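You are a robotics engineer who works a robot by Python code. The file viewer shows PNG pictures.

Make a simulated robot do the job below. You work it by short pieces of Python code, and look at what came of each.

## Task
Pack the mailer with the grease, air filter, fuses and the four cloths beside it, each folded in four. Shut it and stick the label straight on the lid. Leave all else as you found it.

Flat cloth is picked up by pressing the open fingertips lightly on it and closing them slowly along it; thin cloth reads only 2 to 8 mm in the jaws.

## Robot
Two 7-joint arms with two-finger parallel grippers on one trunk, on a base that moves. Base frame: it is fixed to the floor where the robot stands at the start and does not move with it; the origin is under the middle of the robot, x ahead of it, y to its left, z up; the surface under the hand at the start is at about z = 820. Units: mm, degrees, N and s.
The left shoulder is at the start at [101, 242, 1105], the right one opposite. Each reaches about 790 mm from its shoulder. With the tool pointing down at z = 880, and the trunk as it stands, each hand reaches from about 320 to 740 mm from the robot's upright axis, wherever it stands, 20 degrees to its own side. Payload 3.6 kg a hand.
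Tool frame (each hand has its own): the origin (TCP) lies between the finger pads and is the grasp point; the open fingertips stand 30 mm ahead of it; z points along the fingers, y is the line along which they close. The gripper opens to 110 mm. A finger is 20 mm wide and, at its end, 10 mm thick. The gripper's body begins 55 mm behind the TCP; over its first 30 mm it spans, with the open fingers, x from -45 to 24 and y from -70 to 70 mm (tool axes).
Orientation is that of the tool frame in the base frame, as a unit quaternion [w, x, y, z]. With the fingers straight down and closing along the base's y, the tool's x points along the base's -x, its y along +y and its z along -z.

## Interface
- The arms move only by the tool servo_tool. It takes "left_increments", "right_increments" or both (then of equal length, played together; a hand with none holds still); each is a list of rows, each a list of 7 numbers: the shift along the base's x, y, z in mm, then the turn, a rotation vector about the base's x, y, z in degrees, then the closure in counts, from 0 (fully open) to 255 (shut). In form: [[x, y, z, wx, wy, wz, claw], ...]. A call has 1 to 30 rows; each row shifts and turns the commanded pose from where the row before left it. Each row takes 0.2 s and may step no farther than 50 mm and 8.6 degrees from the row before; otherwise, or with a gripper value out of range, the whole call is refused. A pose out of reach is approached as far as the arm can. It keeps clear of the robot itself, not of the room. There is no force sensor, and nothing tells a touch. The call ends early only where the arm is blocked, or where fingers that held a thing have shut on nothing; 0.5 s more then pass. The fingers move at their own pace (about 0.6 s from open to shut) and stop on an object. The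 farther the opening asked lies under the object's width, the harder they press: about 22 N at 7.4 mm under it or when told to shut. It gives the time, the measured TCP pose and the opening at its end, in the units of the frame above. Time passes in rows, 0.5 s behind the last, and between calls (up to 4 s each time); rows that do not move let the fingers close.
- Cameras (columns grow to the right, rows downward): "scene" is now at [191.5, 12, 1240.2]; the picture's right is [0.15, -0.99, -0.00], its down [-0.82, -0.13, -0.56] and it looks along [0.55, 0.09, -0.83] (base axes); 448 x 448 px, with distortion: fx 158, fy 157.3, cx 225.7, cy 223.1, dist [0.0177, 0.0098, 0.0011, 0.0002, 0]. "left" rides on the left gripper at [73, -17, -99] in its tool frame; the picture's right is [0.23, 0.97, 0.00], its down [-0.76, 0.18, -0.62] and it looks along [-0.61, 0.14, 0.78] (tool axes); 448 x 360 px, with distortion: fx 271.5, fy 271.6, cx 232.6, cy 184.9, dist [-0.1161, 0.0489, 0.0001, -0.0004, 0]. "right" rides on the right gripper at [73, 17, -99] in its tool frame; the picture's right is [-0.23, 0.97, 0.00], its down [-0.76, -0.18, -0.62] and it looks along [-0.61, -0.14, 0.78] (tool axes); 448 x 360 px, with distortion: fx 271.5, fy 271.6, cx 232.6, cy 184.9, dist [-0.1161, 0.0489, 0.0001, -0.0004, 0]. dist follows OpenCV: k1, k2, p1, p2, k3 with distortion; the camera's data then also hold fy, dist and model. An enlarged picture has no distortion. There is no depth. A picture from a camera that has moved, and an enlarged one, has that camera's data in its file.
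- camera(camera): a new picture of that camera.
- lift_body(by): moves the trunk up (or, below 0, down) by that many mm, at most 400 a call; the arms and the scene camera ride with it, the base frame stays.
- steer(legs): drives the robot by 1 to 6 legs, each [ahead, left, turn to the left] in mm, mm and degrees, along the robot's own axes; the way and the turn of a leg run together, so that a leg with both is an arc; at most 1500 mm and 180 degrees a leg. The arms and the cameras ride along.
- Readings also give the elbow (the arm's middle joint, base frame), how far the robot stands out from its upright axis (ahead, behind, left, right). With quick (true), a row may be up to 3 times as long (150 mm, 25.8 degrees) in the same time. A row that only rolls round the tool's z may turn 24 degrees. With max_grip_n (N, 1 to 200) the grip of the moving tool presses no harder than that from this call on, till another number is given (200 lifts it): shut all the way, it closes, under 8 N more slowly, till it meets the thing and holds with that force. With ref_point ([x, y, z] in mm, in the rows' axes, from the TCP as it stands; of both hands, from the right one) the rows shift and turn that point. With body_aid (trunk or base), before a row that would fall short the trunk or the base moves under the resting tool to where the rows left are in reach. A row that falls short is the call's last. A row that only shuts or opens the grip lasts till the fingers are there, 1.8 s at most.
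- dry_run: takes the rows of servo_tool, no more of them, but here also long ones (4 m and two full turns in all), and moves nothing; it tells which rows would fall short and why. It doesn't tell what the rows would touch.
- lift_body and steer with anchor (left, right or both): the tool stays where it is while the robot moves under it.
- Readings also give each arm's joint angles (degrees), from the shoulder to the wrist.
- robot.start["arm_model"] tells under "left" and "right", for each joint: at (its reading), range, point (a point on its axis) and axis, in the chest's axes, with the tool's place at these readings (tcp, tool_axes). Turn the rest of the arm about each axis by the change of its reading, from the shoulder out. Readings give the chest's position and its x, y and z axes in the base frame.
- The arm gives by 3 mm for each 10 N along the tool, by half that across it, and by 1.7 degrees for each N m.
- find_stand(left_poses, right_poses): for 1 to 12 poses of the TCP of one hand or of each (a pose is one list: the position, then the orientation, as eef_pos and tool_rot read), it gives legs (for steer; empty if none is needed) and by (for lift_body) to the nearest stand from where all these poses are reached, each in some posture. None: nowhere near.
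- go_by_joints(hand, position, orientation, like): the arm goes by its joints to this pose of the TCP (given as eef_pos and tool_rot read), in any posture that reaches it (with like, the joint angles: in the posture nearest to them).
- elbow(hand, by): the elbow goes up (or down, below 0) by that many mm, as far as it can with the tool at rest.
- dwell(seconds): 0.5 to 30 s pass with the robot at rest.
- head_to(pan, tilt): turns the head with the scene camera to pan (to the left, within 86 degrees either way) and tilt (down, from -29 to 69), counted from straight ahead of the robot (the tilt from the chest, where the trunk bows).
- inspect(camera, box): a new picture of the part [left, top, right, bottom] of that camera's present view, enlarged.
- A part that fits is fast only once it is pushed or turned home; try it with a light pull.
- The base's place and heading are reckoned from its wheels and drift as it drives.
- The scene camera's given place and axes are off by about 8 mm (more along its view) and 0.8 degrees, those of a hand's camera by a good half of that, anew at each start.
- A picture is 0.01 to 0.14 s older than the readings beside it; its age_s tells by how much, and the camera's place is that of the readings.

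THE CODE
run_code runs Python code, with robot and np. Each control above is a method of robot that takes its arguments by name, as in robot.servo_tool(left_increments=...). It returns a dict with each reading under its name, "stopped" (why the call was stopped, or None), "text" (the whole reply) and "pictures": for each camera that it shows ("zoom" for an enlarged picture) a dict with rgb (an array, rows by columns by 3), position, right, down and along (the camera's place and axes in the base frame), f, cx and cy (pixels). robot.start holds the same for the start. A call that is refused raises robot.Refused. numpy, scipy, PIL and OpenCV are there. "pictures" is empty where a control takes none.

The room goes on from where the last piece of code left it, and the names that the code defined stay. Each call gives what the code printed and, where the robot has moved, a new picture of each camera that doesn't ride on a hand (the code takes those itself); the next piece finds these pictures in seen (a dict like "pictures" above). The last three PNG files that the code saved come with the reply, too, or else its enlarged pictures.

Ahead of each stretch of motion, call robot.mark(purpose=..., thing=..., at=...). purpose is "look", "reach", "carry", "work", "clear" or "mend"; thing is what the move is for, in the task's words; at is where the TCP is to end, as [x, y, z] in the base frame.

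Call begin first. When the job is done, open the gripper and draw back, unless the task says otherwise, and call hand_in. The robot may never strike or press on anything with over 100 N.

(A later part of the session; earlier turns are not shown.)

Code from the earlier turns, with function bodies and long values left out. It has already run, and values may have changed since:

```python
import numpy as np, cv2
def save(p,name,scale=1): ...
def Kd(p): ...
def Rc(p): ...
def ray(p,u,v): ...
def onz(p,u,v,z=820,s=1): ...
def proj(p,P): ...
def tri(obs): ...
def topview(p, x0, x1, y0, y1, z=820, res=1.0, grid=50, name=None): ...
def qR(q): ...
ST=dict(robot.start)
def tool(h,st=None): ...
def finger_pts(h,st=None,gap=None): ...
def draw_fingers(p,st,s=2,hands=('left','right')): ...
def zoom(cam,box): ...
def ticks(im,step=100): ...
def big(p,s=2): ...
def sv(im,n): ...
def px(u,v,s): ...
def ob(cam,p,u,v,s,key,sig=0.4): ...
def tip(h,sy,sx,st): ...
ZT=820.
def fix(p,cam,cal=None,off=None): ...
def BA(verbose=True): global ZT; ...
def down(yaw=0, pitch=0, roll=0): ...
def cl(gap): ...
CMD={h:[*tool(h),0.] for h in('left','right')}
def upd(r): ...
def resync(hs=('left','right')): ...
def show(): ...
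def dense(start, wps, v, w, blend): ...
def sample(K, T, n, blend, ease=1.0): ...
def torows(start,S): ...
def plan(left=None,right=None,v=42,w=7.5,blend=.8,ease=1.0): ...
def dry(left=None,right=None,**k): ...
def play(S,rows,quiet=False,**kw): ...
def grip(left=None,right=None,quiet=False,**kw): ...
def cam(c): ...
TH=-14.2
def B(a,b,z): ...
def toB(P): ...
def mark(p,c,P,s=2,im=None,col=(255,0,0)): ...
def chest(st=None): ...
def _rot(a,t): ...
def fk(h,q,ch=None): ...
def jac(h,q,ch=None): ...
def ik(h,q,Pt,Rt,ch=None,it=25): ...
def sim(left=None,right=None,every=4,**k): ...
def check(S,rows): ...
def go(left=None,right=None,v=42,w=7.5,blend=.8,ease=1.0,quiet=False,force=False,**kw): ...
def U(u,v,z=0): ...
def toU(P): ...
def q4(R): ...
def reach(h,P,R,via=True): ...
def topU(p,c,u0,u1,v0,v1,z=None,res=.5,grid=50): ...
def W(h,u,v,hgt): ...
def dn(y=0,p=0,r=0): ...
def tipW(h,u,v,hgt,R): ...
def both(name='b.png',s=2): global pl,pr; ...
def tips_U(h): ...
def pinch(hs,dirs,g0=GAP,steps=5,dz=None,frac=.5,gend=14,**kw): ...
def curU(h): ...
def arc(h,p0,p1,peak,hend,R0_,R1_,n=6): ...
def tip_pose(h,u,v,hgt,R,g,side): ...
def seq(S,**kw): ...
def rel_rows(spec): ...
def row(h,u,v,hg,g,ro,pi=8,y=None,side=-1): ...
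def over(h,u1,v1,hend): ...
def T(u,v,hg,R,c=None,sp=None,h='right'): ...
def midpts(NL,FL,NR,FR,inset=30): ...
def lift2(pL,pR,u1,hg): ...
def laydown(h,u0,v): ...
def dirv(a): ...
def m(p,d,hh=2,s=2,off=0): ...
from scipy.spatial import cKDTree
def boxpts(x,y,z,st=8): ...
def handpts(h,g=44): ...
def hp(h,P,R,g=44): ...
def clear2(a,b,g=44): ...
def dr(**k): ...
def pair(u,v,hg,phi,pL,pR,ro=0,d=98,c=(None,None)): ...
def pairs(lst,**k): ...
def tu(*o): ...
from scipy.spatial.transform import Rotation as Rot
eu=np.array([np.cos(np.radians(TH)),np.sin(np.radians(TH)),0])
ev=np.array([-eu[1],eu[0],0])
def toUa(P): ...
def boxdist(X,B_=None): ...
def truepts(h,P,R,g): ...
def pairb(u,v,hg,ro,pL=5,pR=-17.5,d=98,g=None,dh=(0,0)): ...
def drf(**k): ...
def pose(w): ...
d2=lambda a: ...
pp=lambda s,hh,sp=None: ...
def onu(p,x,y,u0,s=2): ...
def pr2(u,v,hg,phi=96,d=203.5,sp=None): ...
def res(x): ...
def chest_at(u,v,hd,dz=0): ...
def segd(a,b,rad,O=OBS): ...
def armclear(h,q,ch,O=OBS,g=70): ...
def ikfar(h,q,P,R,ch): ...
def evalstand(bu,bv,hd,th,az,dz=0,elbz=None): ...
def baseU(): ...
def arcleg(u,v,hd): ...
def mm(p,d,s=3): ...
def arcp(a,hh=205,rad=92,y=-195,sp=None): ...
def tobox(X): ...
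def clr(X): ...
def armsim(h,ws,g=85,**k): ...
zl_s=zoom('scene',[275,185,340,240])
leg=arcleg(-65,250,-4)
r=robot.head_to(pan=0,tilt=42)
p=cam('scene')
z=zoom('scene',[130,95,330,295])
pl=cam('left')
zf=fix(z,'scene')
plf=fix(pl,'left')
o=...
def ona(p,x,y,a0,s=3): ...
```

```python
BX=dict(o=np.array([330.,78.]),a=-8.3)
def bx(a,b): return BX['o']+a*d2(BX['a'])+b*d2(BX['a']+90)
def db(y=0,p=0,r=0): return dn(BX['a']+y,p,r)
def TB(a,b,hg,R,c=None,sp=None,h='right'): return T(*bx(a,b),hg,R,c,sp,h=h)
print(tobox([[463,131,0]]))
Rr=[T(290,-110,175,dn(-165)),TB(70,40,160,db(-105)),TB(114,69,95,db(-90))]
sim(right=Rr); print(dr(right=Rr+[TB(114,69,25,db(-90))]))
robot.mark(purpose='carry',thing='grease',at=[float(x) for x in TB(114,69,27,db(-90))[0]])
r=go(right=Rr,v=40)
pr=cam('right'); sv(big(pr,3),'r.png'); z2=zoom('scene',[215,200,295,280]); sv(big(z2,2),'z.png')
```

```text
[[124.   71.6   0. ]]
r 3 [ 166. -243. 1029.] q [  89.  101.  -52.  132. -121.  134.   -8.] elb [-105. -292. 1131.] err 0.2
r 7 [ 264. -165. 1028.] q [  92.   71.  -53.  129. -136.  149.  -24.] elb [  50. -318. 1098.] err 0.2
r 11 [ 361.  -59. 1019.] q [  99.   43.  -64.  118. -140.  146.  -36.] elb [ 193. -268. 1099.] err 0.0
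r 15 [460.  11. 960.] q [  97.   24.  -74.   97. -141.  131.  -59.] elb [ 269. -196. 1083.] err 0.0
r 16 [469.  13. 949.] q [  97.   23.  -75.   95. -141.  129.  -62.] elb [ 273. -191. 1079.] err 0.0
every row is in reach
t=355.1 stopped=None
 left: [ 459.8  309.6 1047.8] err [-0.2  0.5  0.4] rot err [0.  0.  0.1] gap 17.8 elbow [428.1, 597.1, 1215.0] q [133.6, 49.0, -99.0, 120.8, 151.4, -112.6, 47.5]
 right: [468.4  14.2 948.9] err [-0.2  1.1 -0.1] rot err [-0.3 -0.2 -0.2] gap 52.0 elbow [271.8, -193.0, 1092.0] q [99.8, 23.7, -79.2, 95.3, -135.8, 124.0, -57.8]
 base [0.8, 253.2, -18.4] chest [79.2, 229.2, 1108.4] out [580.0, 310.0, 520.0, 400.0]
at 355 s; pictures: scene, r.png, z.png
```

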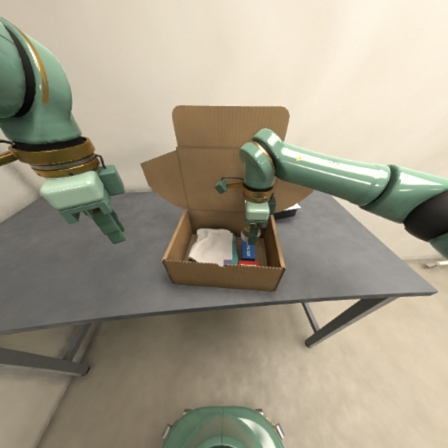

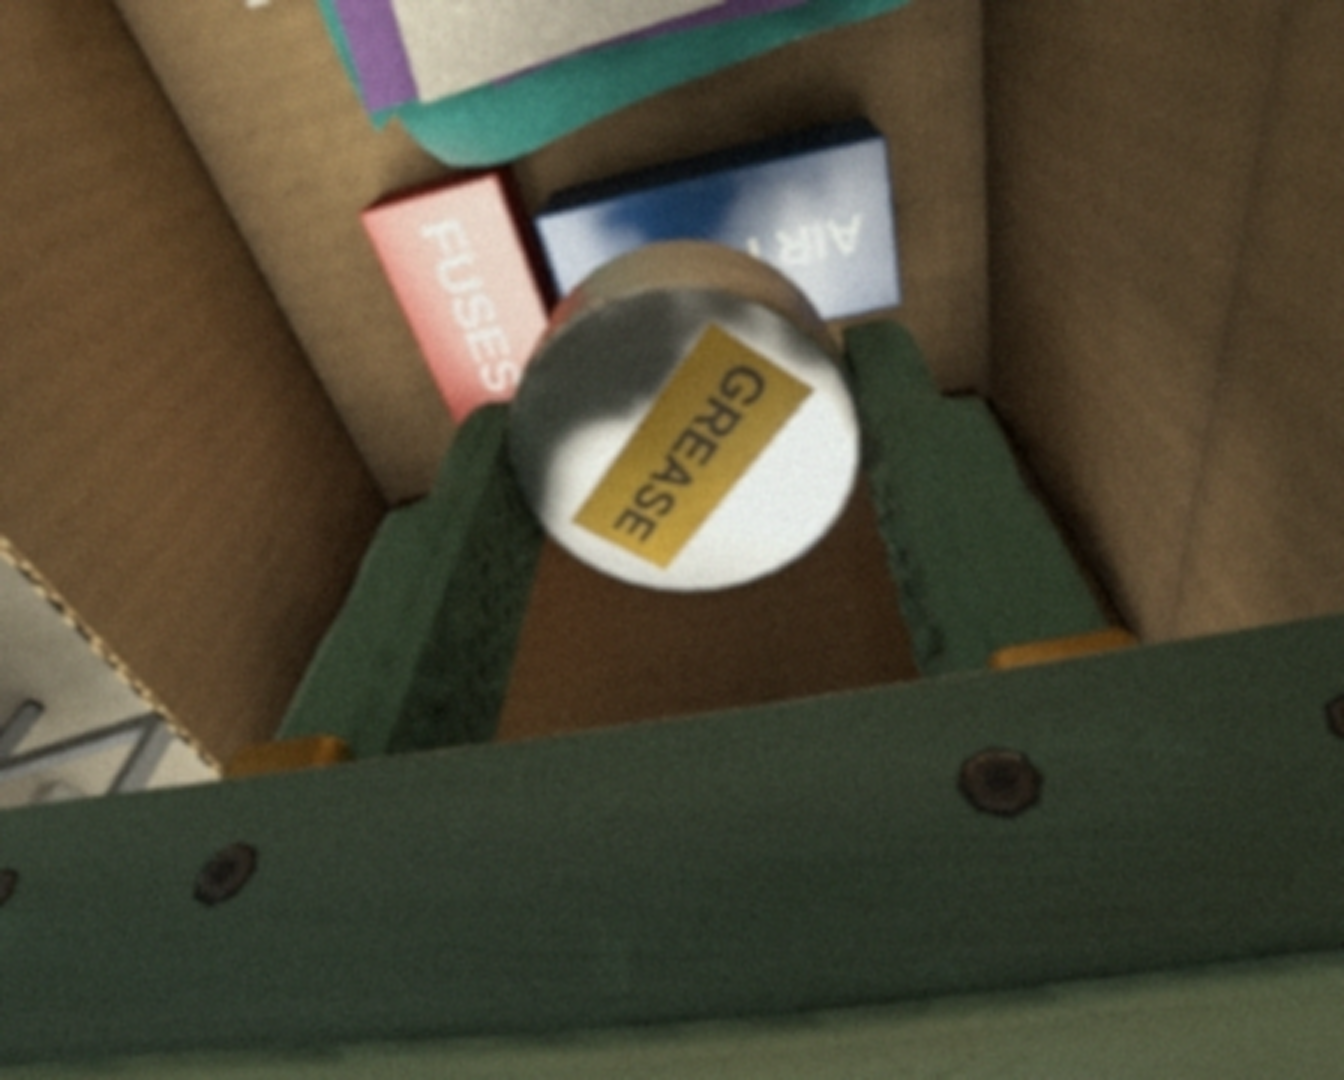

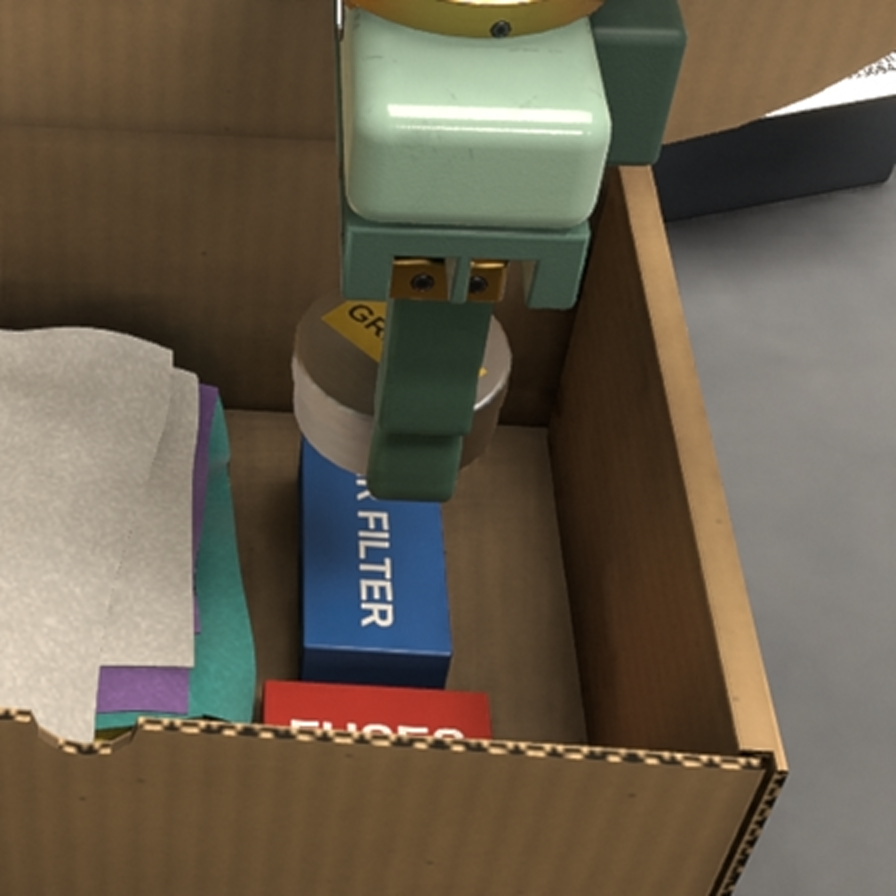

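```python
prf=fix(pr,'right'); z2f=fix(z2,'scene')
def tb(*o):
    X,e=tri(list(o)); return tobox(toUa(X))[0].round(1),e
print('NL',tb((prf,535,216,3),(z2f,303,647,2)),'BL',tb((prf,884,138,3),(zf,752,961,3)),'BR',tb((prf,901,303,3),(zf,833,965,3)),'fuse',tb((prf,499,173,3),(z2f,265,681,2)))
print('floor corner',tb((prf,991,390,3),(z2f,548,428,2)), tobox(toUa(onz(prf,991,390,ZT+3,3))).round(1), tobox(toUa(onz(prf,392,503,ZT+3,3))).round(1))
# height from the right camera alone: left face's bottom edge lies under its top edge
for H in (26,30,34,38):
    print(H,tobox(toUa(onz(prf,884,138,ZT+H,3))).round(1),tobox(toUa(onz(prf,535,216,ZT+H,3))).round(1),tobox(toUa(onz(prf,901,303,ZT+H,3))).round(1))
print('bottom BL',tobox(toUa(onz(prf,866,119,ZT+3,3))).round(1),'bottom NL',tobox(toUa(onz(prf,555,194,ZT+3,3))).round(1))
print(tobox(tips_U('right')-[0,0,ZT]).round(1))
```

```text
NL (array([80.7, 91.3, 29.6]), [0.0, 0.0]) BL (array([158.3,  91.6,  31.4]), [0.5, 0.5]) BR (array([159.3,  52.5,  30.3]), [0.6, 0.6]) fuse (array([ 74. , 100.8,  22.5]), [0.0, 0.0])
floor corner (array([186.2,  12.1,   7.4]), [0.1, 0.1]) [[187.5   9.4   3. ]] [[-2.3 10.3  3. ]]
26 [[159.4  89.9  26. ]] [[79.7 90.5 26. ]] [[159.7  51.3  26. ]]
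30 [[158.7  90.8  30. ]] [[80.8 91.4 30. ]] [[159.1  53.   30. ]]
34 [[158.1  91.8  34. ]] [[81.8 92.3 34. ]] [[158.4  54.8  34. ]]
38 [[157.4  92.7  38. ]] [[82.8 93.2 38. ]] [[157.8  56.5  38. ]]
bottom BL [[159.2  89.8   3. ]] bottom NL [[80.5 89.3  3. ]]
[[ 87.5  69.9  96.8]
 [139.5  69.7  97.1]]
at 355 s; pictures: none, as the robot has not moved
```

```python
RB_=db(-90)
r=go(right=[TB(115,68.5,48,RB_),TB(115,68.5,33,RB_,None,8)],v=22,blend=.4)
z2=zoom('scene',[215,200,295,280]); sv(big(z2,2),'z0.png')
robot.mark(purpose='clear',thing='grease',at=[float(x) for x in TB(80,20,170,RB_)[0]])
r=go(right=[TB(115,68.5,33,RB_,cl(68),8),TB(115,68.5,33,RB_,cl(68),8),TB(113,68,100,RB_,cl(68)),TB(90,40,160,RB_,cl(50))],v=26,blend=.5)
pr=cam('right'); sv(big(pr,2),'r.png'); z2=zoom('scene',[160,190,300,300]); sv(big(z2,2),'z.png')
```

```text
t=356.6 stopped=None
 left: [ 459.7  309.7 1047.7] err [-0.3  0.6  0.3] rot err [0.  0.  0.1] gap 17.8 elbow [428.1, 597.1, 1215.0] q [133.6, 49.1, -99.0, 120.8, 151.4, -112.6, 47.5]
 right: [469.7  13.8 886.4] err [ 0.3  1.5 -0.6] rot err [-0.3 -0.   0.1] gap 52.0 elbow [267.8, -193.1, 1055.9] q [92.9, 23.9, -81.4, 94.9, -138.4, 117.2, -55.3]
 base [0.8, 253.2, -18.4] chest [79.1, 229.3, 1108.4] out [580.0, 310.0, 520.0, 400.0]
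t=359.1 stopped=None
 left: [ 459.8  309.7 1047.7] err [-0.2  0.6  0.3] rot err [0.  0.  0.1] gap 17.8 elbow [428.1, 597.1, 1215.0] q [133.5, 49.1, -99.0, 120.8, 151.4, -112.5, 47.5]
 right: [ 435.6   -3.  1013.9] err [ 0.2  1.5 -0.1] rot err [0.  0.2 0.1] gap 49.4 elbow [251.9, -216.1, 1133.0] q [107.4, 29.1, -77.2, 101.3, -130.4, 130.6, -59.7]
 base [0.8, 253.2, -18.4] chest [79.1, 229.4, 1108.6] out [550.0, 310.0, 520.0, 430.0]
at 359 s; pictures: scene, z0.png, r.png, z.png
```

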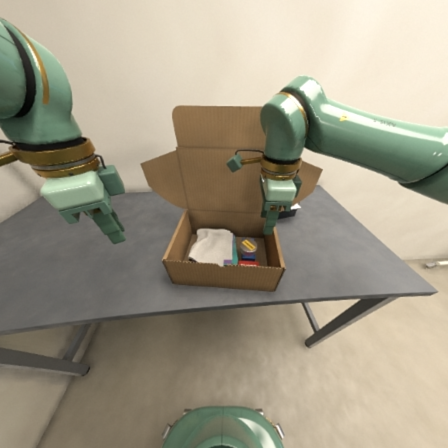

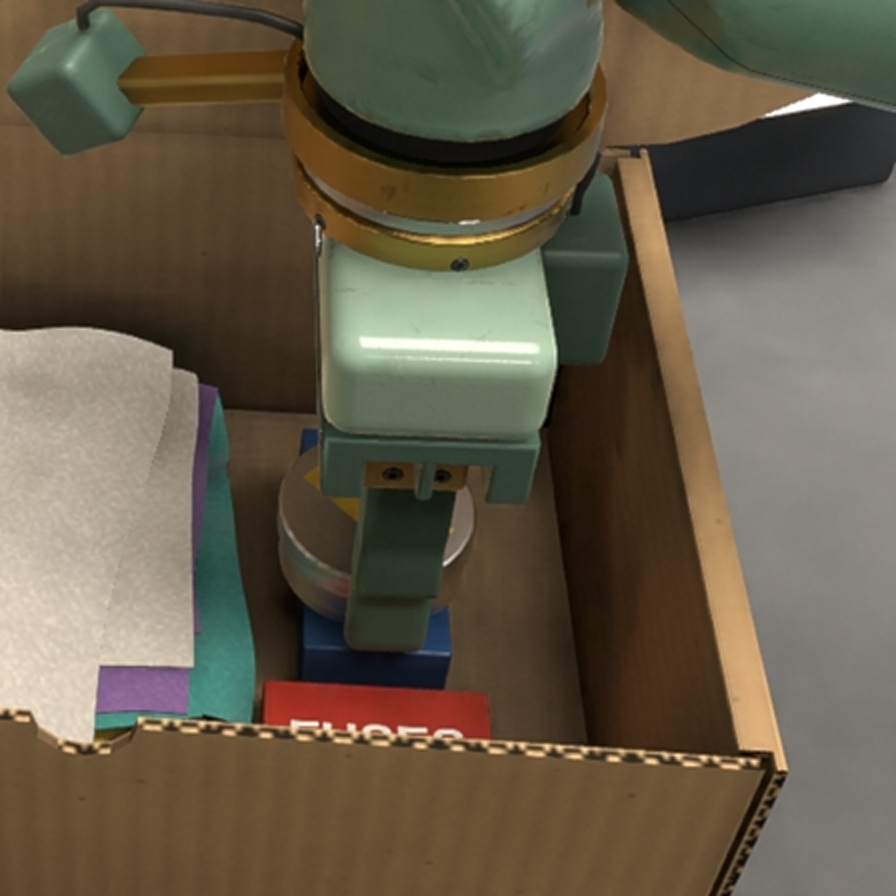

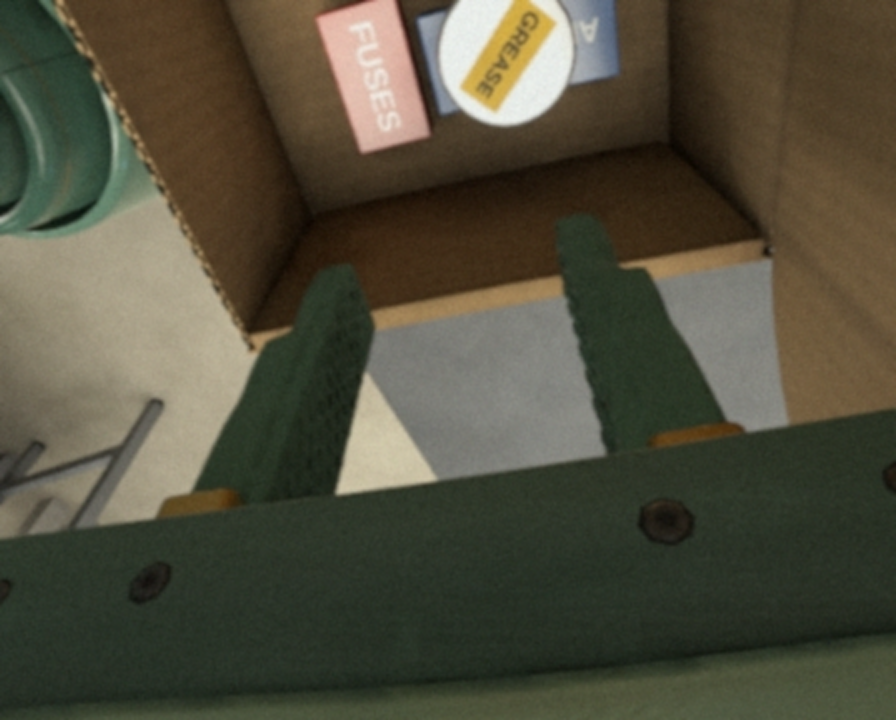

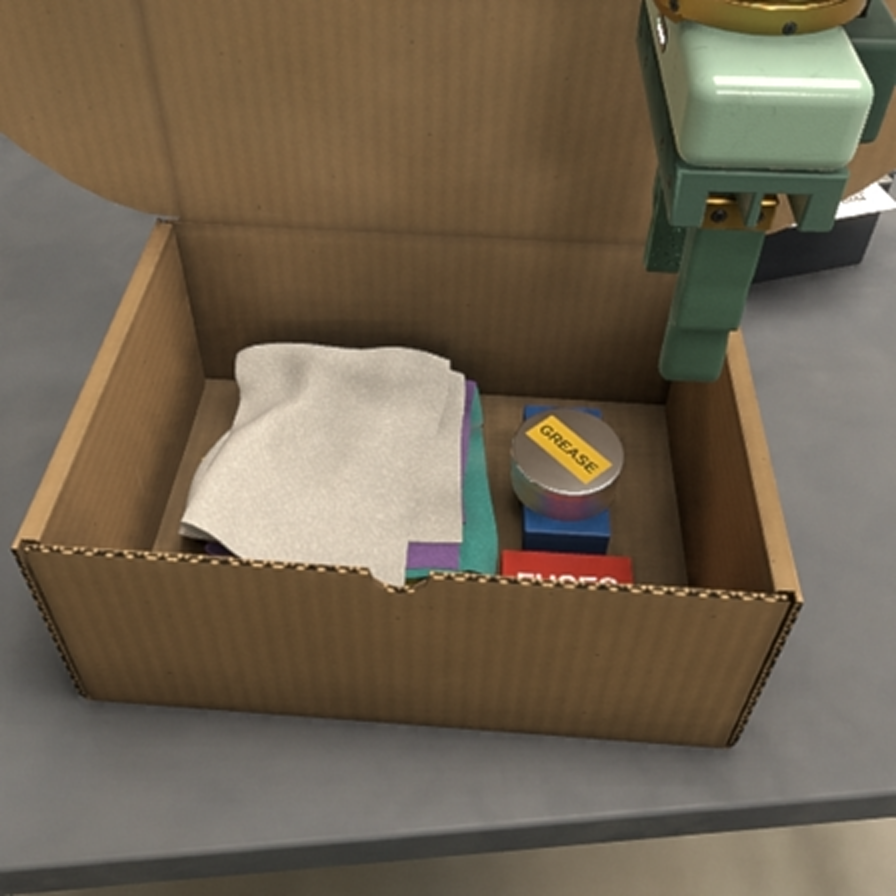

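```python
def EB():
    A=np.radians(TH+BX['a']); return np.array([np.cos(A),np.sin(A),0]),np.array([-np.sin(A),np.cos(A),0])
AH,HH,LL=193.,113.,191.
def flap_pose(th,psi=0,b=232,s=44,lam=45,back=0,c=None,sp=None,da=0):
    t=np.radians(th+psi); p_=np.radians(psi)
    s2=s+back*np.cos(np.radians(lam)); b2=b+back*np.sin(np.radians(lam))
    a=AH+da-LL*np.sin(p_)-s2*np.sin(t); hh=HH+LL*np.cos(p_)+s2*np.cos(t)
    R=Rot.from_rotvec(-EB()[1]*t)*db(-90,lam)
    return TB(a,b2,hh,R,c,sp,h='left')
Lw=[TB(120,340,330,db(-80,20),cl(44),h='left'),flap_pose(0,-1.5,back=62,c=cl(44))]
fold=[flap_pose(0,-1.5)]+[flap_pose(t) for t in range(15,141,15)]
sim(left=Lw+fold); print(drf(left=Lw+fold[:6])); 
print([int(clr(truepts('left',w[0],w[1],3)[150:])) for w in fold])
```

```text
l 3 [ 555.  281. 1145.] q [ 130.   44.  -87.   90.  160. -121.   15.] elb [ 442.  569. 1216.] err 0.0
l 7 [ 630.  205. 1219.] q [ 119.   20.  -57.   41.  164. -139.   -0.] elb [ 471.  443. 1201.] err 0.0
l 11 [ 603.  160. 1183.] q [ 105.   26.  -48.   71.  140. -112.  -12.] elb [ 484.  472. 1133.] err 0.0
l 15 [ 575.  172. 1167.] q [ 88.  34. -36. 103. 113. -93. -24.] elb [ 475.  521. 1058.] err 0.0
l 19 [ 558.  179. 1139.] q [ 65.  34. -24. 122.  84. -74. -47.] elb [439. 538. 963.] err 0.0
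l 23 [ 557.  179. 1106.] q [ 44.  28. -18. 125.  70. -44. -92.] elb [375. 534. 879.] err 0.1
l 27 [ 571.  173. 1076.] q [  34.    2.   -2.  109.  111.  -54. -170.] elb [307. 421. 823.] err 0.0
l 28 [ 573.  173. 1074.] q [  34.   -7.    6.  107.  111.  -66. -170.] elb [294. 374. 826.] err 0.0
every row is in reach
[0, 0, 0, 0, 4, 8, 8, 11, 5, 0]
at 359 s; pictures: scene
```

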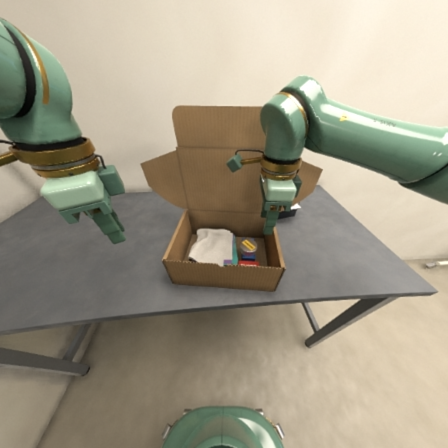

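```python
from matplotlib.path import Path as _P
```

```text
Traceback (most recent call last):
  File "code176", line 1, in <module>
    from matplotlib.path import Path as _P
ModuleNotFoundError: No module named 'matplotlib'
at 359 s; pictures: none, as the robot has not moved
```

```python
import cv2
def polypts(poly,st=5):
    poly=np.array(poly,np.float32); lo=poly.min(0); hi=poly.max(0)
    G=[(x,y) for x in np.arange(lo[0],hi[0]+.1,st) for y in np.arange(lo[1],hi[1]+.1,st) if cv2.pointPolygonTest(poly,(float(x),float(y)),False)>=0]
    E=[poly[i]+(poly[(i+1)%len(poly)]-poly[i])*t for i in range(len(poly)) for t in np.linspace(0,1,max(2,int(np.linalg.norm(poly[(i+1)%len(poly)]-poly[i])/st)))]
    return np.vstack([G,E])
WING=polypts([(0,3),(40,16),(77,43),(104,83),(104,148),(0,184)]); FLAP=polypts([(18,0),(18,65),(25,76),(40,80),(244,80),(258,76),(265,65),(265,0)]); LID=polypts([(13,0),(13,191),(270,191),(270,0)],7)
BR_,BL_=13.,270.
def lidpts(psi=0,th=0,wr=0,wl=0):
    p_=np.radians(psi); e=np.array([-np.sin(p_),0,np.cos(p_)]); n=np.array([-np.cos(p_),0,-np.sin(p_)]); B_=np.array([0,1.,0]); O=np.array([AH,0,HH])
    t=np.radians(th); f=np.cos(t)*e+np.sin(t)*n
    wR=np.cos(np.radians(wr))*(-B_)+np.sin(np.radians(wr))*n; wL=np.cos(np.radians(wl))*B_+np.sin(np.radians(wl))*n
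    return dict(lid=O+LID[:,:1]*B_+LID[:,1:]*e,flap=O+LL*e+FLAP[:,:1]*B_+FLAP[:,1:]*f,wr=O+BR_*B_+WING[:,:1]*wR+WING[:,1:]*e,wl=O+BL_*B_+WING[:,:1]*wL+WING[:,1:]*e)
WALLS=[((0,3),(0,281),(0,112)),((0,194),(0,11),(0,112)),((0,194),(270,281),(0,112)),((191,194),(0,281),(0,112)),((-25,900),(-900,900),(-30,0))]
def hclear(h,w,g,skip=(),**k):
    X=tobox(truepts(h,w[0],w[1],g)); tr=cKDTree(X); o={n:int(tr.query(P)[0].min()) for n,P in lidpts(**k).items() if n not in skip}; o['wall']=int(boxdist(X,WALLS)[0]); return o
def flap_pose2(h,th,psi=0,inset=32,s=48,lam=70,up=True,back=0,c=None,sp=None,da=0):
    sg=1 if h=='left' else -1
    t=np.radians(th+psi); p_=np.radians(psi)
    s2=s+back*np.cos(np.radians(lam)); b2=(265-inset if h=='left' else 18+inset)+sg*back*np.sin(np.radians(lam))
    a=AH+da-LL*np.sin(p_)-s2*np.sin(t); hh=HH+LL*np.cos(p_)+s2*np.cos(t)
    R0_=db(-90,sg*lam)
    if up==(h=='left'): R0_=R0_*Rot.from_euler('z',180,degrees=True)
    return TB(a,b2,hh,Rot.from_rotvec(-EB()[1]*t)*R0_,c,sp,h=h)
def follow(h,ws,q=None,show=True):
    q=np.array(ST[h+'_joint angles']) if q is None else q; o=[]
    for w in ws:
        q,e=ikfar(h,q,w[0],w[1],None); pts=fk(h,q)[2]; o.append((round(e),q.round(0),toUa(pts[3])[0].round(0)))
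    return o
for h in ('left','right'):
  for up in (True,False):
    for lam in (65,80):
        ws=[flap_pose2(h,t,lam=lam,up=up) for t in (0,45,90,115,138)]
        q=np.array(ST[h+'_joint angles']); 
        if up==(h=='left'): q[6]+= (-150 if h=='left' else 150)
        o=follow(h,ws,q)
        print(h,'camera up' if up else 'camera down',lam,[x[0] for x in o],o[0][1],o[-1][1],'elb',o[-1][2],hclear(h,ws[-1],3,skip=('flap',),th=138))
```

```text
left camera up 65 [0, 42, 159, 229, 0] [  91.    7.   -6.   59.  139. -141. -172.] [  94.   51.  -93.   96. -132.  -48.  -73.] elb [287. 691. 248.] {'lid': 17, 'wr': 217, 'wl': 1, 'wall': 57}
left camera up 80 [0, 60, 180, 251, 308] [  84.   -0.   11.   64.  136. -142. -172.] [  81.   14.  -32.  144.  114. -160. -172.] elb [353. 521. 191.] {'lid': 13, 'wr': 220, 'wl': 1, 'wall': 87}
left camera down 65 [0, 0, 0, 0, 0] [ 104.   28.  -56.   59.  161. -102.  -22.] [  45.    6.    2.   96.  126.  -83. -166.] elb [248. 499.  39.] {'lid': 17, 'wr': 217, 'wl': 1, 'wall': 77}
left camera down 80 [0, 0, 0, 0, 0] [ 95.  30. -50.  64. 164. -92. -31.] [  56.   16.   -8.   87.  138.  -92. -164.] elb [288. 546.  84.] {'lid': 13, 'wr': 220, 'wl': 1, 'wall': 95}
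right camera up 65 [0, 0, 0, 0, 0] [  93.   30.  -34.   75. -102.  106.  -71.] [  81.   59.  -77.  108. -138.  -33.  -80.] elb [ 178. -265.  221.] {'lid': 17, 'wr': 1, 'wl': 217, 'wall': 57}
right camera up 80 [0, 0, 0, 22, 223] [ 81.  29. -23.  79. -95.  96. -70.] [  26.   28.    8.  111. -111.   65. -170.] elb [ 100. -158.   26.] {'lid': 13, 'wr': 1, 'wl': 220, 'wall': 86}
right camera down 65 [0, 0, 0, 0, 0] [  92.   29.  -31.   75. -106.  108.  108.] [ 40.  24.  -9. 108. -82.  54. -23.] elb [ 169. -136.   44.] {'lid': 17, 'wr': 1, 'wl': 217, 'wall': 76}
right camera down 80 [0, 0, 0, 0, 0] [ 80.  27. -21.  79. -99.  98. 110.] [ 50.  26. -10. 100. -89.  76. -27.] elb [ 206. -144.   76.] {'lid': 13, 'wr': 1, 'wl': 220, 'wall': 94}
at 359 s; pictures: none, as the robot has not moved
```

```python
def drl(**S):
    rows={h+'_increments':torows(CMD[h],[[w[0],w[1],CMD[h][2] if w[2] is None else w[2]] for w in S[h]]) for h in S}
    return robot.dry_run(**rows)['text']
for up in (True,False):
  for lam in (55,65):
    fp=lambda t,**k: flap_pose2('right',t,lam=lam,s=51,up=up,**k)
    mid=TB(110,-70,290,Rot.from_quat(db(-90,-30).as_quat())*Rot.from_euler('z',0 if up else 95,degrees=True))
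    ws=[mid,fp(0,back=60),fp(0)]+[fp(t) for t in range(15,136,15)]
    print(up,lam,hclear('right',ws[-1],3,skip=('flap',),th=135),drl(right=ws))
```

```text
True 55 {'lid': 22, 'wr': 16, 'wl': 216, 'wall': 43} every row is in reach
True 65 {'lid': 21, 'wr': 6, 'wl': 218, 'wall': 61} right hand would fall short: row 12 (row 12: joint 7 at its end (1 is at the shoulder); short by 14.0 mm and 12.0 degrees; another posture of the arm reaches the last pose; with body_aid the robot looks for a place from which the rows are in reach)
False 55 {'lid': 22, 'wr': 9, 'wl': 216, 'wall': 62} every row is in reach
False 65 {'lid': 21, 'wr': 2, 'wl': 218, 'wall': 76} every row is in reach
at 359 s; pictures: scene
```

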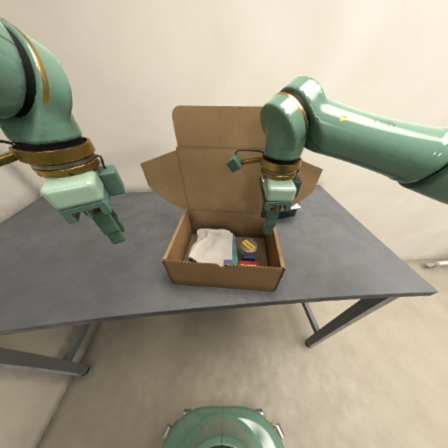

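```python
p=zoom('scene',[130,95,330,295])
```

```text
at 359 s; pictures: 801_zoom.png
```

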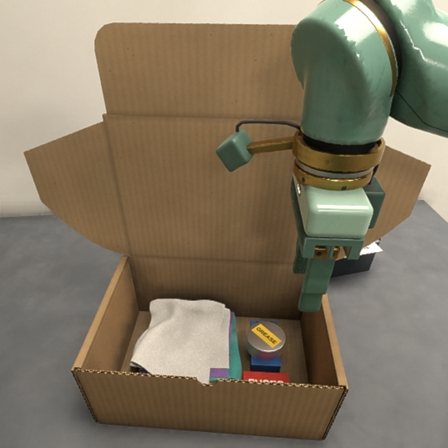

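```python
ws=[TB(100,10,215,db(-90,-10),cl(44)),TB(110,-60,300,db(-90,-35),cl(44)),flap_pose2('right',0,lam=55,s=51,up=True,back=60,c=cl(44),da=5)]
S,rows=plan(right=ws)
for w in S['right']:
    print(tobox(toUa(w[0]))[0].round(0),hclear('right',w,44))
print(follow('right',S['right'][::3]+[S['right'][-1]]))
p=cam('scene'); sv(big(p,2),'s.png')
```

```text
[ 91.  31. 206.] {'lid': 44, 'flap': 39, 'wr': 44, 'wl': 159, 'wall': 59}
[ 96.  10. 237.] {'lid': 38, 'flap': 38, 'wr': 38, 'wl': 189, 'wall': 89}
[100. -12. 264.] {'lid': 39, 'flap': 38, 'wr': 41, 'wl': 228, 'wall': 115}
[103. -35. 286.] {'lid': 60, 'flap': 55, 'wr': 47, 'wl': 270, 'wall': 141}
[106. -58. 308.] {'lid': 70, 'flap': 76, 'wr': 53, 'wl': 307, 'wall': 167}
[115. -70. 331.] {'lid': 71, 'flap': 75, 'wr': 50, 'wl': 315, 'wall': 193}
[136. -63. 355.] {'lid': 60, 'flap': 56, 'wr': 48, 'wl': 306, 'wall': 214}
[162. -47. 379.] {'lid': 60, 'flap': 34, 'wr': 60, 'wl': 293, 'wall': 236}
[188. -31. 404.] {'lid': 74, 'flap': 31, 'wr': 81, 'wl': 284, 'wall': 260}
[197. -26. 412.] {'lid': 81, 'flap': 30, 'wr': 87, 'wl': 282, 'wall': 269}
[(0, array([ 108.,   31.,  -76.,  101., -129.,  130.,  -61.]), array([ 292., -156.,  315.])), (0, array([ 106.,   45.,  -61.,   99., -117.,  127.,  -70.]), array([ 246., -218.,  313.])), (0, array([ 105.,   46.,  -50.,   85., -106.,  123.,  -77.]), array([ 240., -225.,  311.])), (0, array([ 109.,   33.,  -47.,   61., -104.,  119.,  -83.]), array([ 280., -171.,  335.])), (0, array([ 109.,   33.,  -47.,   61., -104.,  119.,  -83.]), array([ 280., -171.,  335.]))]
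at 359 s; pictures: s.png
```

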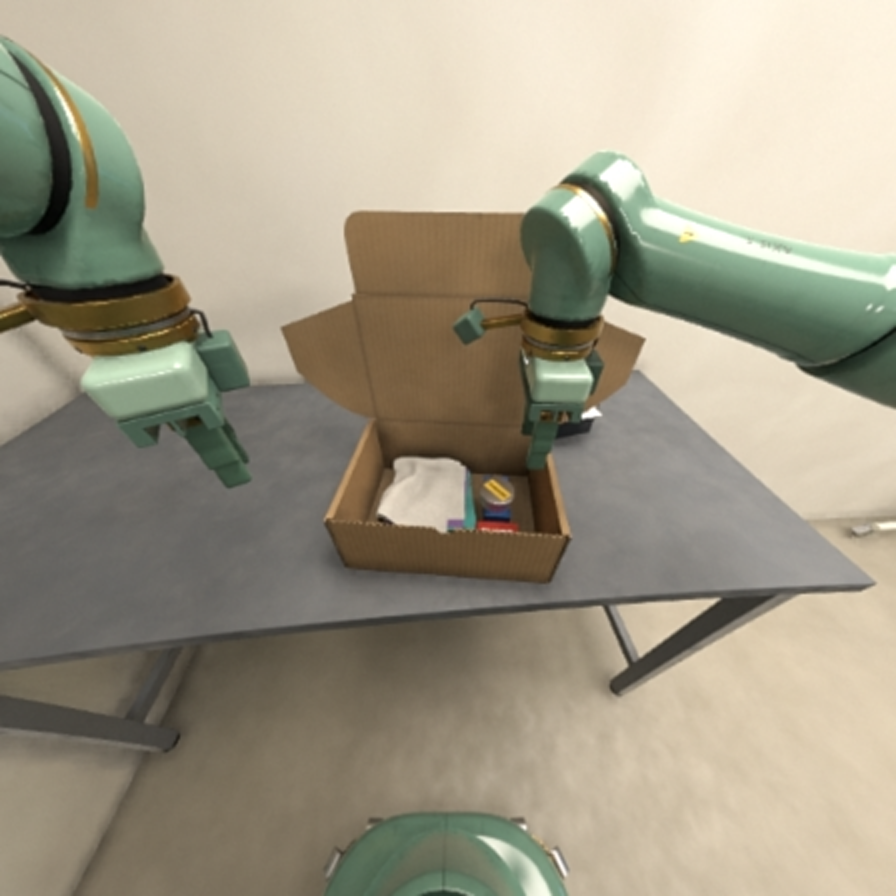

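```python
def wing_pose(h,w,psi=0,r=78,s=109,tilt=45,back=0,c=None,sp=None,flip=False,dn_=0):
    sg=1 if h=='left' else -1
    p_=np.radians(psi); e=np.array([-np.sin(p_),0,np.cos(p_)]); n=np.array([-np.cos(p_),0,-np.sin(p_)]); B_=np.array([0,1.,0]); O=np.array([AH,0,HH])
    wv=np.cos(np.radians(w))*sg*B_+np.sin(np.radians(w))*n
    t=np.radians(tilt)
    X=O+(BL_ if sg>0 else BR_)*B_+(r+back*np.sin(t))*wv+(s+back*np.cos(t))*e+dn_*n
    R=db(-90,sg*tilt)
    if flip: R=R*Rot.from_euler('z',180,degrees=True)
    R=Rot.from_rotvec(-EB()[1]*p_)*Rot.from_rotvec([0,0,sg*np.radians(w)])*R
    return TB(*X,R,c,sp,h=h)
print(BL_,BR_,EB())
wl=[TB(90,400,260,db(-75,25),cl(44),h='left'),wing_pose('left',0,-2,back=62,c=cl(44))]
S,rows=plan(left=wl,right=ws)
for w in S['left']:
    print(tobox(toUa(w[0]))[0].round(0),hclear('left',w,44))
L=S['left'][::3]+[S['left'][-1],wing_pose('left',0,-2)]+[wing_pose('left',a,-2) for a in (20,40,60,80,100,120,140)]
for x in follow('left',L): print(x)
print(ST['left_joint angles'])
for a in (0,60,90,100,110,120,130,140): print(a,hclear('left',wing_pose('left',a,-2),3,skip=('wl',),psi=-2,th=105,wr=0))
```

```text
270.0 13.0 (array([ 0.9, -0.4,  0. ]), array([0.4, 0.9, 0. ]))
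[ -2. 342. 232.] {'lid': 157, 'flap': 156, 'wr': 337, 'wl': 136, 'wall': 102}
[ 18. 358. 244.] {'lid': 150, 'flap': 152, 'wr': 348, 'wl': 122, 'wall': 117}
[ 38. 374. 255.] {'lid': 147, 'flap': 148, 'wr': 361, 'wl': 112, 'wall': 135}
[ 58. 389. 267.] {'lid': 150, 'flap': 149, 'wr': 376, 'wl': 98, 'wall': 154}
[ 78. 404. 278.] {'lid': 146, 'flap': 153, 'wr': 386, 'wl': 81, 'wall': 172}
[103. 412. 283.] {'lid': 137, 'flap': 147, 'wr': 386, 'wl': 59, 'wall': 183}
[132. 413. 284.] {'lid': 126, 'flap': 136, 'wr': 380, 'wl': 33, 'wall': 186}
[161. 414. 284.] {'lid': 118, 'flap': 128, 'wr': 375, 'wl': 17, 'wall': 188}
[190. 414. 284.] {'lid': 117, 'flap': 126, 'wr': 372, 'wl': 24, 'wall': 188}
[200. 414. 284.] {'lid': 115, 'flap': 124, 'wr': 372, 'wl': 23, 'wall': 188}
(0, array([ 132.,   50.,  -98.,  119.,  151., -113.,   44.]), array([267., 689., 391.]))
(0, array([ 124.,   58.,  -87.,  105.,  151., -111.,   14.]), array([252., 716., 357.]))
(0, array([ 116.,   52.,  -80.,   79.,  159., -112.,  -13.]), array([282., 693., 339.]))
(0, array([ 104.,   31.,  -51.,   42.,  162., -141.,  -15.]), array([344., 603., 308.]))
(0, array([ 104.,   31.,  -51.,   42.,  162., -141.,  -15.]), array([344., 603., 308.]))
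(0, array([  95.,   32.,  -48.,   55.,  152., -129.,  -17.]), array([343., 607., 264.]))
(0, array([  86.,   44.,  -44.,   86.,  135., -106.,   -1.]), array([303., 668., 234.]))
(0, array([ 84.,  52., -46., 107., 118., -92.,  24.]), array([277., 698., 234.]))
(0, array([ 89.,  52., -53., 121., 102., -94.,  60.]), array([281., 697., 251.]))
(0, array([ 100.,   44.,  -66.,  127.,   98., -111.,   99.]), array([314., 660., 283.]))
(0, array([ 113.,   31.,  -81.,  122.,  106., -127.,  136.]), array([343., 596., 338.]))
(0, array([ 124.,   16.,  -94.,  108.,  119., -133.,  161.]), array([348., 519., 393.]))
(0, array([ 131.,    1., -106.,   87.,  132., -132.,  171.]), array([334., 441., 424.]))
[133.5, 49.1, -99.0, 120.8, 151.4, -112.5, 47.5]
0 {'lid': 70, 'flap': 102, 'wr': 327, 'wall': 126}
60 {'lid': 70, 'flap': 54, 'wr': 290, 'wall': 107}
90 {'lid': 70, 'flap': 32, 'wr': 233, 'wall': 105}
100 {'lid': 67, 'flap': 28, 'wr': 210, 'wall': 105}
110 {'lid': 62, 'flap': 22, 'wr': 187, 'wall': 107}
120 {'lid': 55, 'flap': 10, 'wr': 165, 'wall': 110}
130 {'lid': 47, 'flap': 1, 'wr': 139, 'wall': 114}
140 {'lid': 34, 'flap': 0, 'wr': 108, 'wall': 112}
at 359 s; pictures: none, as the robot has not moved
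```

```python
for h in ('left','right'):
  for tilt,s in ((45,85),(55,90),(60,95)):
    L=[wing_pose(h,0,-2,s=s,tilt=tilt,back=60)]+[wing_pose(h,a,-2,s=s,tilt=tilt) for a in (0,20,40,60,80,100,120,130,140)]
    F=follow(h,L)
    print(h,tilt,s,[hclear(h,wing_pose(h,a,-2,s=s,tilt=tilt),3,psi=-2,th=108)['flap'] for a in (90,110,120,130,140)],[f[0] for f in F])
    for k in (0,4,6,7,9): print('   ',F[k][1],F[k][2])
```

```text
left 45 85 [38, 18, 4, 0, 1] [0, 0, 0, 0, 0, 0, 0, 0, 0, 0]
    [ 103.   35.  -60.   46.  163. -130.  -24.] [338. 618. 300.]
    [ 96.  56. -67. 123.  97. -82.  57.] [268. 712. 272.]
    [ 115.   31.  -88.  123.  101. -120.  136.] [341. 599. 344.]
    [ 124.   16.  -98.  109.  115. -127.  160.] [349. 518. 392.]
    [ 129.    1. -108.   88.  129. -129.  172.] [338. 439. 415.]
left 55 90 [51, 31, 13, 2, 1] [0, 0, 0, 0, 0, 0, 0, 0, 0, 0]
    [  96.   34.  -47.   43.  164. -134.  -23.] [338. 618. 273.]
    [ 76.  56. -48. 129.  86. -80.  56.] [252. 716. 217.]
    [  99.   29.  -75.  129.   96. -142.  145.] [350. 589. 271.]
    [ 136.   10. -112.  113.  109. -116.  164.] [326. 489. 445.]
    [ 137.   -6. -119.   90.  128. -121.  172.] [314. 404. 446.]
left 60 95 [51, 36, 18, 3, 1] [0, 0, 0, 0, 0, 0, 0, 54, 74, 22]
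    [  93.   32.  -38.   41.  163. -139.  -20.] [339. 613. 260.]
    [ 63.  51. -33. 131.  82. -84.  53.] [246. 703. 170.]
    [  85.   25.  -64.  131.   96. -161.  149.] [347. 570. 208.]
    [  81.   16.  -64.  119.   81. -161.  149.] [349. 520. 181.]
    [  57.  -23.  -39.   94.   13. -162.  118.] [258. 329. 100.]
right 45 85 [45, 18, 4, 1, 0] [0, 0, 0, 0, 0, 0, 0, 0, 0, 0]
    [  97.   49.  -55.   69. -104.  120.  -98.] [ 229. -236.  280.]
    [  83.   55.  -48.  131. -144.  102.   11.] [ 195. -257.  235.]
    [ 118.   31.  -89.  126. -162.  129.   58.] [ 284. -155.  361.]
    [ 123.   16.  -95.  110. -163.  142.   66.] [308. -82. 385.]
    [ 124.    4. -101.   89. -162.  150.   68.] [316. -15. 393.]
right 55 90 [51, 31, 13, 2, 1] [0, 0, 0, 0, 0, 0, 0, 0, 0, 0]
    [ 90.  51. -48.  68. -97. 117. -99.] [ 219. -243.  256.]
    [  73.   58.  -42.  137. -149.   91.   17.] [ 171. -267.  215.]
    [ 133.   27. -106.  131. -158.  117.   77.] [ 269. -137.  421.]
    [ 133.   11. -108.  113. -154.  131.   82.] [293. -52. 435.]
    [ 132.   -2. -113.   89. -149.  140.   80.] [300.  20. 428.]
right 60 95 [51, 36, 18, 3, 1] [0, 0, 0, 0, 0, 0, 0, 0, 0, 0]
    [  87.   51.  -45.   67.  -93.  115. -100.] [ 215. -244.  245.]
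    [  68.   60.  -39.  139. -152.   86.   20.] [ 159. -271.  205.]
    [ 147.   20. -121.  133. -150.  103.   95.] [ 243. -101.  483.]
    [ 145.    4. -120.  114. -140.  116.   96.] [266. -15. 482.]
    [ 141.   -9. -124.   89. -131.  125.   91.] [276.  55. 460.]
at 359 s; pictures: none, as the robot has not moved
```

```python
WT,WS=50,90
wl=[TB(90,405,240,db(-75,25),cl(44),h='left'),wing_pose('left',0,-2,s=WS,tilt=WT,back=55,c=cl(44))]
S,rows=plan(left=wl,right=ws)
print(min(min(hclear('left',w,44,psi=-2).values()) for w in S['left']))
robot.mark(purpose='reach',thing='tuck flap and left wing of the mailer lid',at=[float(x) for x in flap_pose2('right',0,lam=55,s=51,da=5)[0]])
r=go(left=wl,right=ws)
both()
```

```text
15
t=362.3 stopped=None
 left: [ 680.8  300.5 1073.9] err [-0.4 -0.5  0.4] rot err [0.1 0.  0. ] gap 42.9 elbow [477.9, 522.1, 1108.1] q [100.3, 35.4, -57.2, 46.4, 163.9, -129.1, -25.0]
 right: [ 510.8 -104.5 1230.2] err [ 0.   0.2 -0.4] rot err [-0.1  0.3  0.2] gap 45.3 elbow [229.0, -234.9, 1155.0] q [109.6, 33.1, -47.8, 61.0, -103.6, 119.6, -82.8]
 base [0.8, 253.2, -18.4] chest [79.0, 229.3, 1108.9] out [700.0, 310.0, 480.0, 470.0]
at 362 s; pictures: scene, b.png
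```

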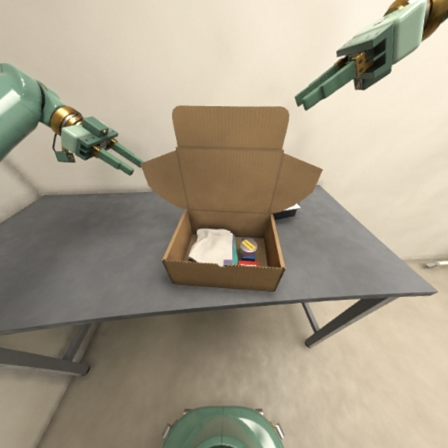

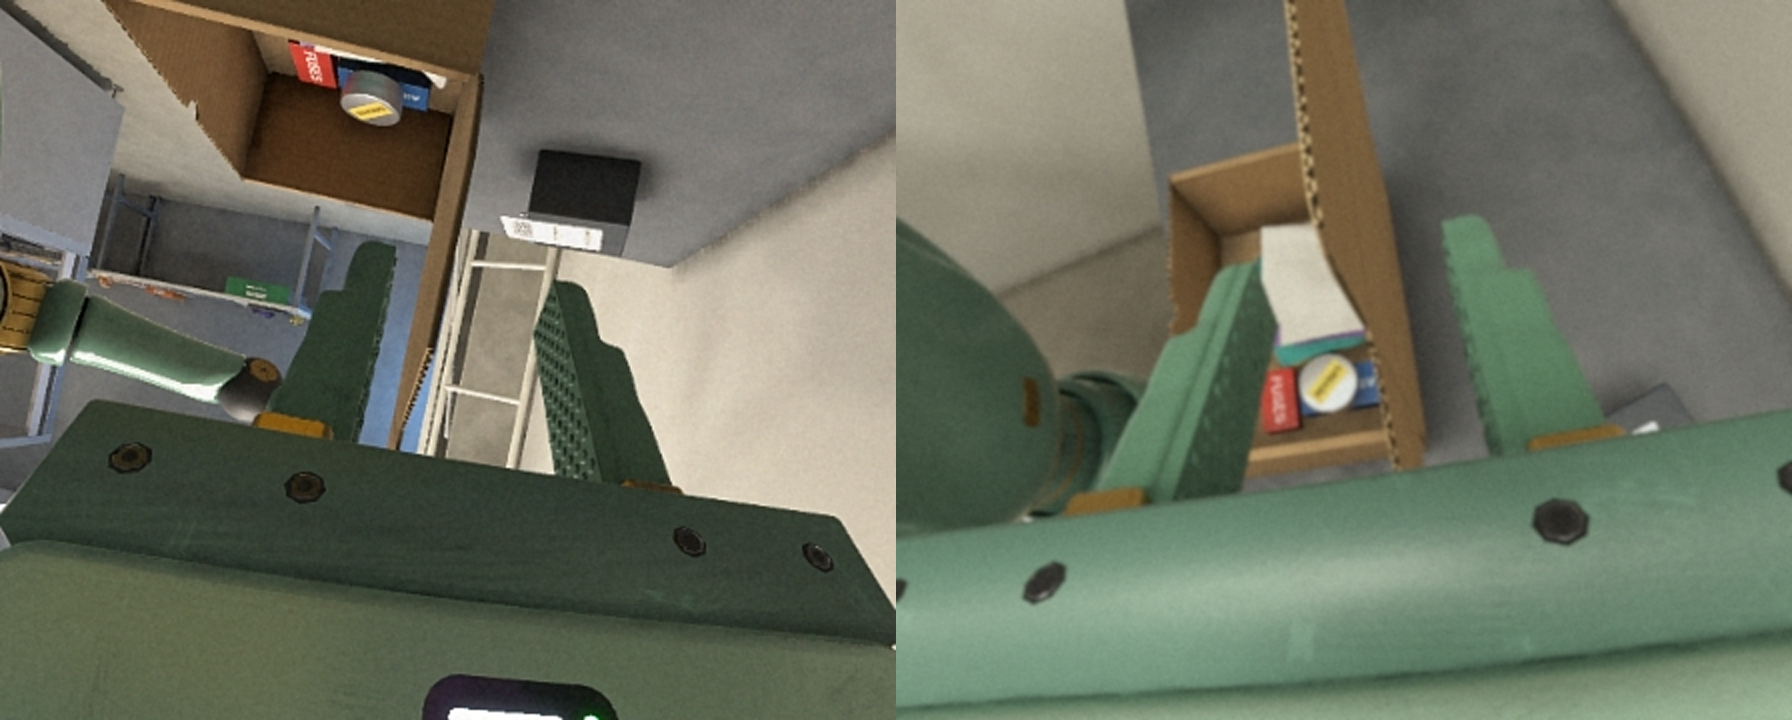

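```python
def b2base(X):
    X=np.atleast_2d(X).astype(float); uv=BX['o']+X[:,:1]*d2(BX['a'])+X[:,1:2]*d2(BX['a']+90)
    P=uv[:,:1]*eu+uv[:,1:]*ev; P=np.array(P); P[:,2]=X[:,2]+ZT; return P
def proj(p,X):
    P=b2base(X)-np.array(p['position'],float); R=np.array([p['right'],p['down'],p['along']],float); C=P@R.T
    K=np.array([[p['f'],0,p['cx']],[0,p.get('fy',p['f']),p['cy']],[0,0,1.]])
    d=np.array(p.get('dist',np.zeros(5)),float) if p.get('dist') is not None else np.zeros(5)
    uv=cv2.projectPoints(C.reshape(-1,1,3),np.zeros(3),np.zeros(3),K,d)[0].reshape(-1,2)
    uv[(C[:,2]<10)|(np.hypot(C[:,0],C[:,1])>2.2*C[:,2])]=np.nan
    return uv
def outline(psi=0,th=0,wr=0,wl=0,box=True):
    p_=np.radians(psi); e=np.array([-np.sin(p_),0,np.cos(p_)]); n=np.array([-np.cos(p_),0,-np.sin(p_)]); B_=np.array([0,1.,0]); O=np.array([AH,0,HH])
    t=np.radians(th); f=np.cos(t)*e+np.sin(t)*n
    wR=np.cos(np.radians(wr))*(-B_)+np.sin(np.radians(wr))*n; wL=np.cos(np.radians(wl))*B_+np.sin(np.radians(wl))*n
    Wg=[(0,3),(40,16),(77,43),(104,83),(104,148),(0,184)]
    o=[[O+b*B_+s*e for b,s in((13,0),(270,0),(270,LL),(13,LL),(13,0))],[O+LL*e+b*B_+s*f for b,s in((18,0),(18,62),(24,75),(36,80),(247,80),(259,75),(265,62),(265,0))],[O+BR_*B_+r*wR+s*e for r,s in Wg],[O+BL_*B_+r*wL+s*e for r,s in Wg]]
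    if box: o+=[[(194,0,112),(0,0,112),(0,281,112),(194,281,112)],[(0,0,112),(0,0,0),(0,281,0),(0,281,112)],[(0,0,0),(194,0,0),(194,0,112)],[(0,281,0),(194,281,0),(194,281,112)]]
    return [np.array(x,float) for x in o]
def over(p,camn,s=2,**k):
    q=fix(p,camn); im=big(p,s).copy()
    for L in outline(**k):
        for A,B_ in zip(L[:-1],L[1:]):
            n=max(2,int(np.linalg.norm(B_-A)/6)); uv=proj(q,np.linspace(A,B_,n))
            for x,y in uv:
                if np.isfinite(x): cv2.circle(im,(int(round((x+.5)*s-.5)),int(round((y+.5)*s-.5))),1,(255,0,255),-1)
    return im
print(eu,ev)
sv(np.hstack([over(pl,'left',psi=-2),over(pr,'right',psi=-2)]),'b.png')
pz=zoom('scene',[120,90,340,310]); sv(over(pz,'scene',psi=-2),'s.png')
```

```text
[ 1.  -0.2  0. ] [0.2 1.  0. ]
at 362 s; pictures: b.png, s.png
```

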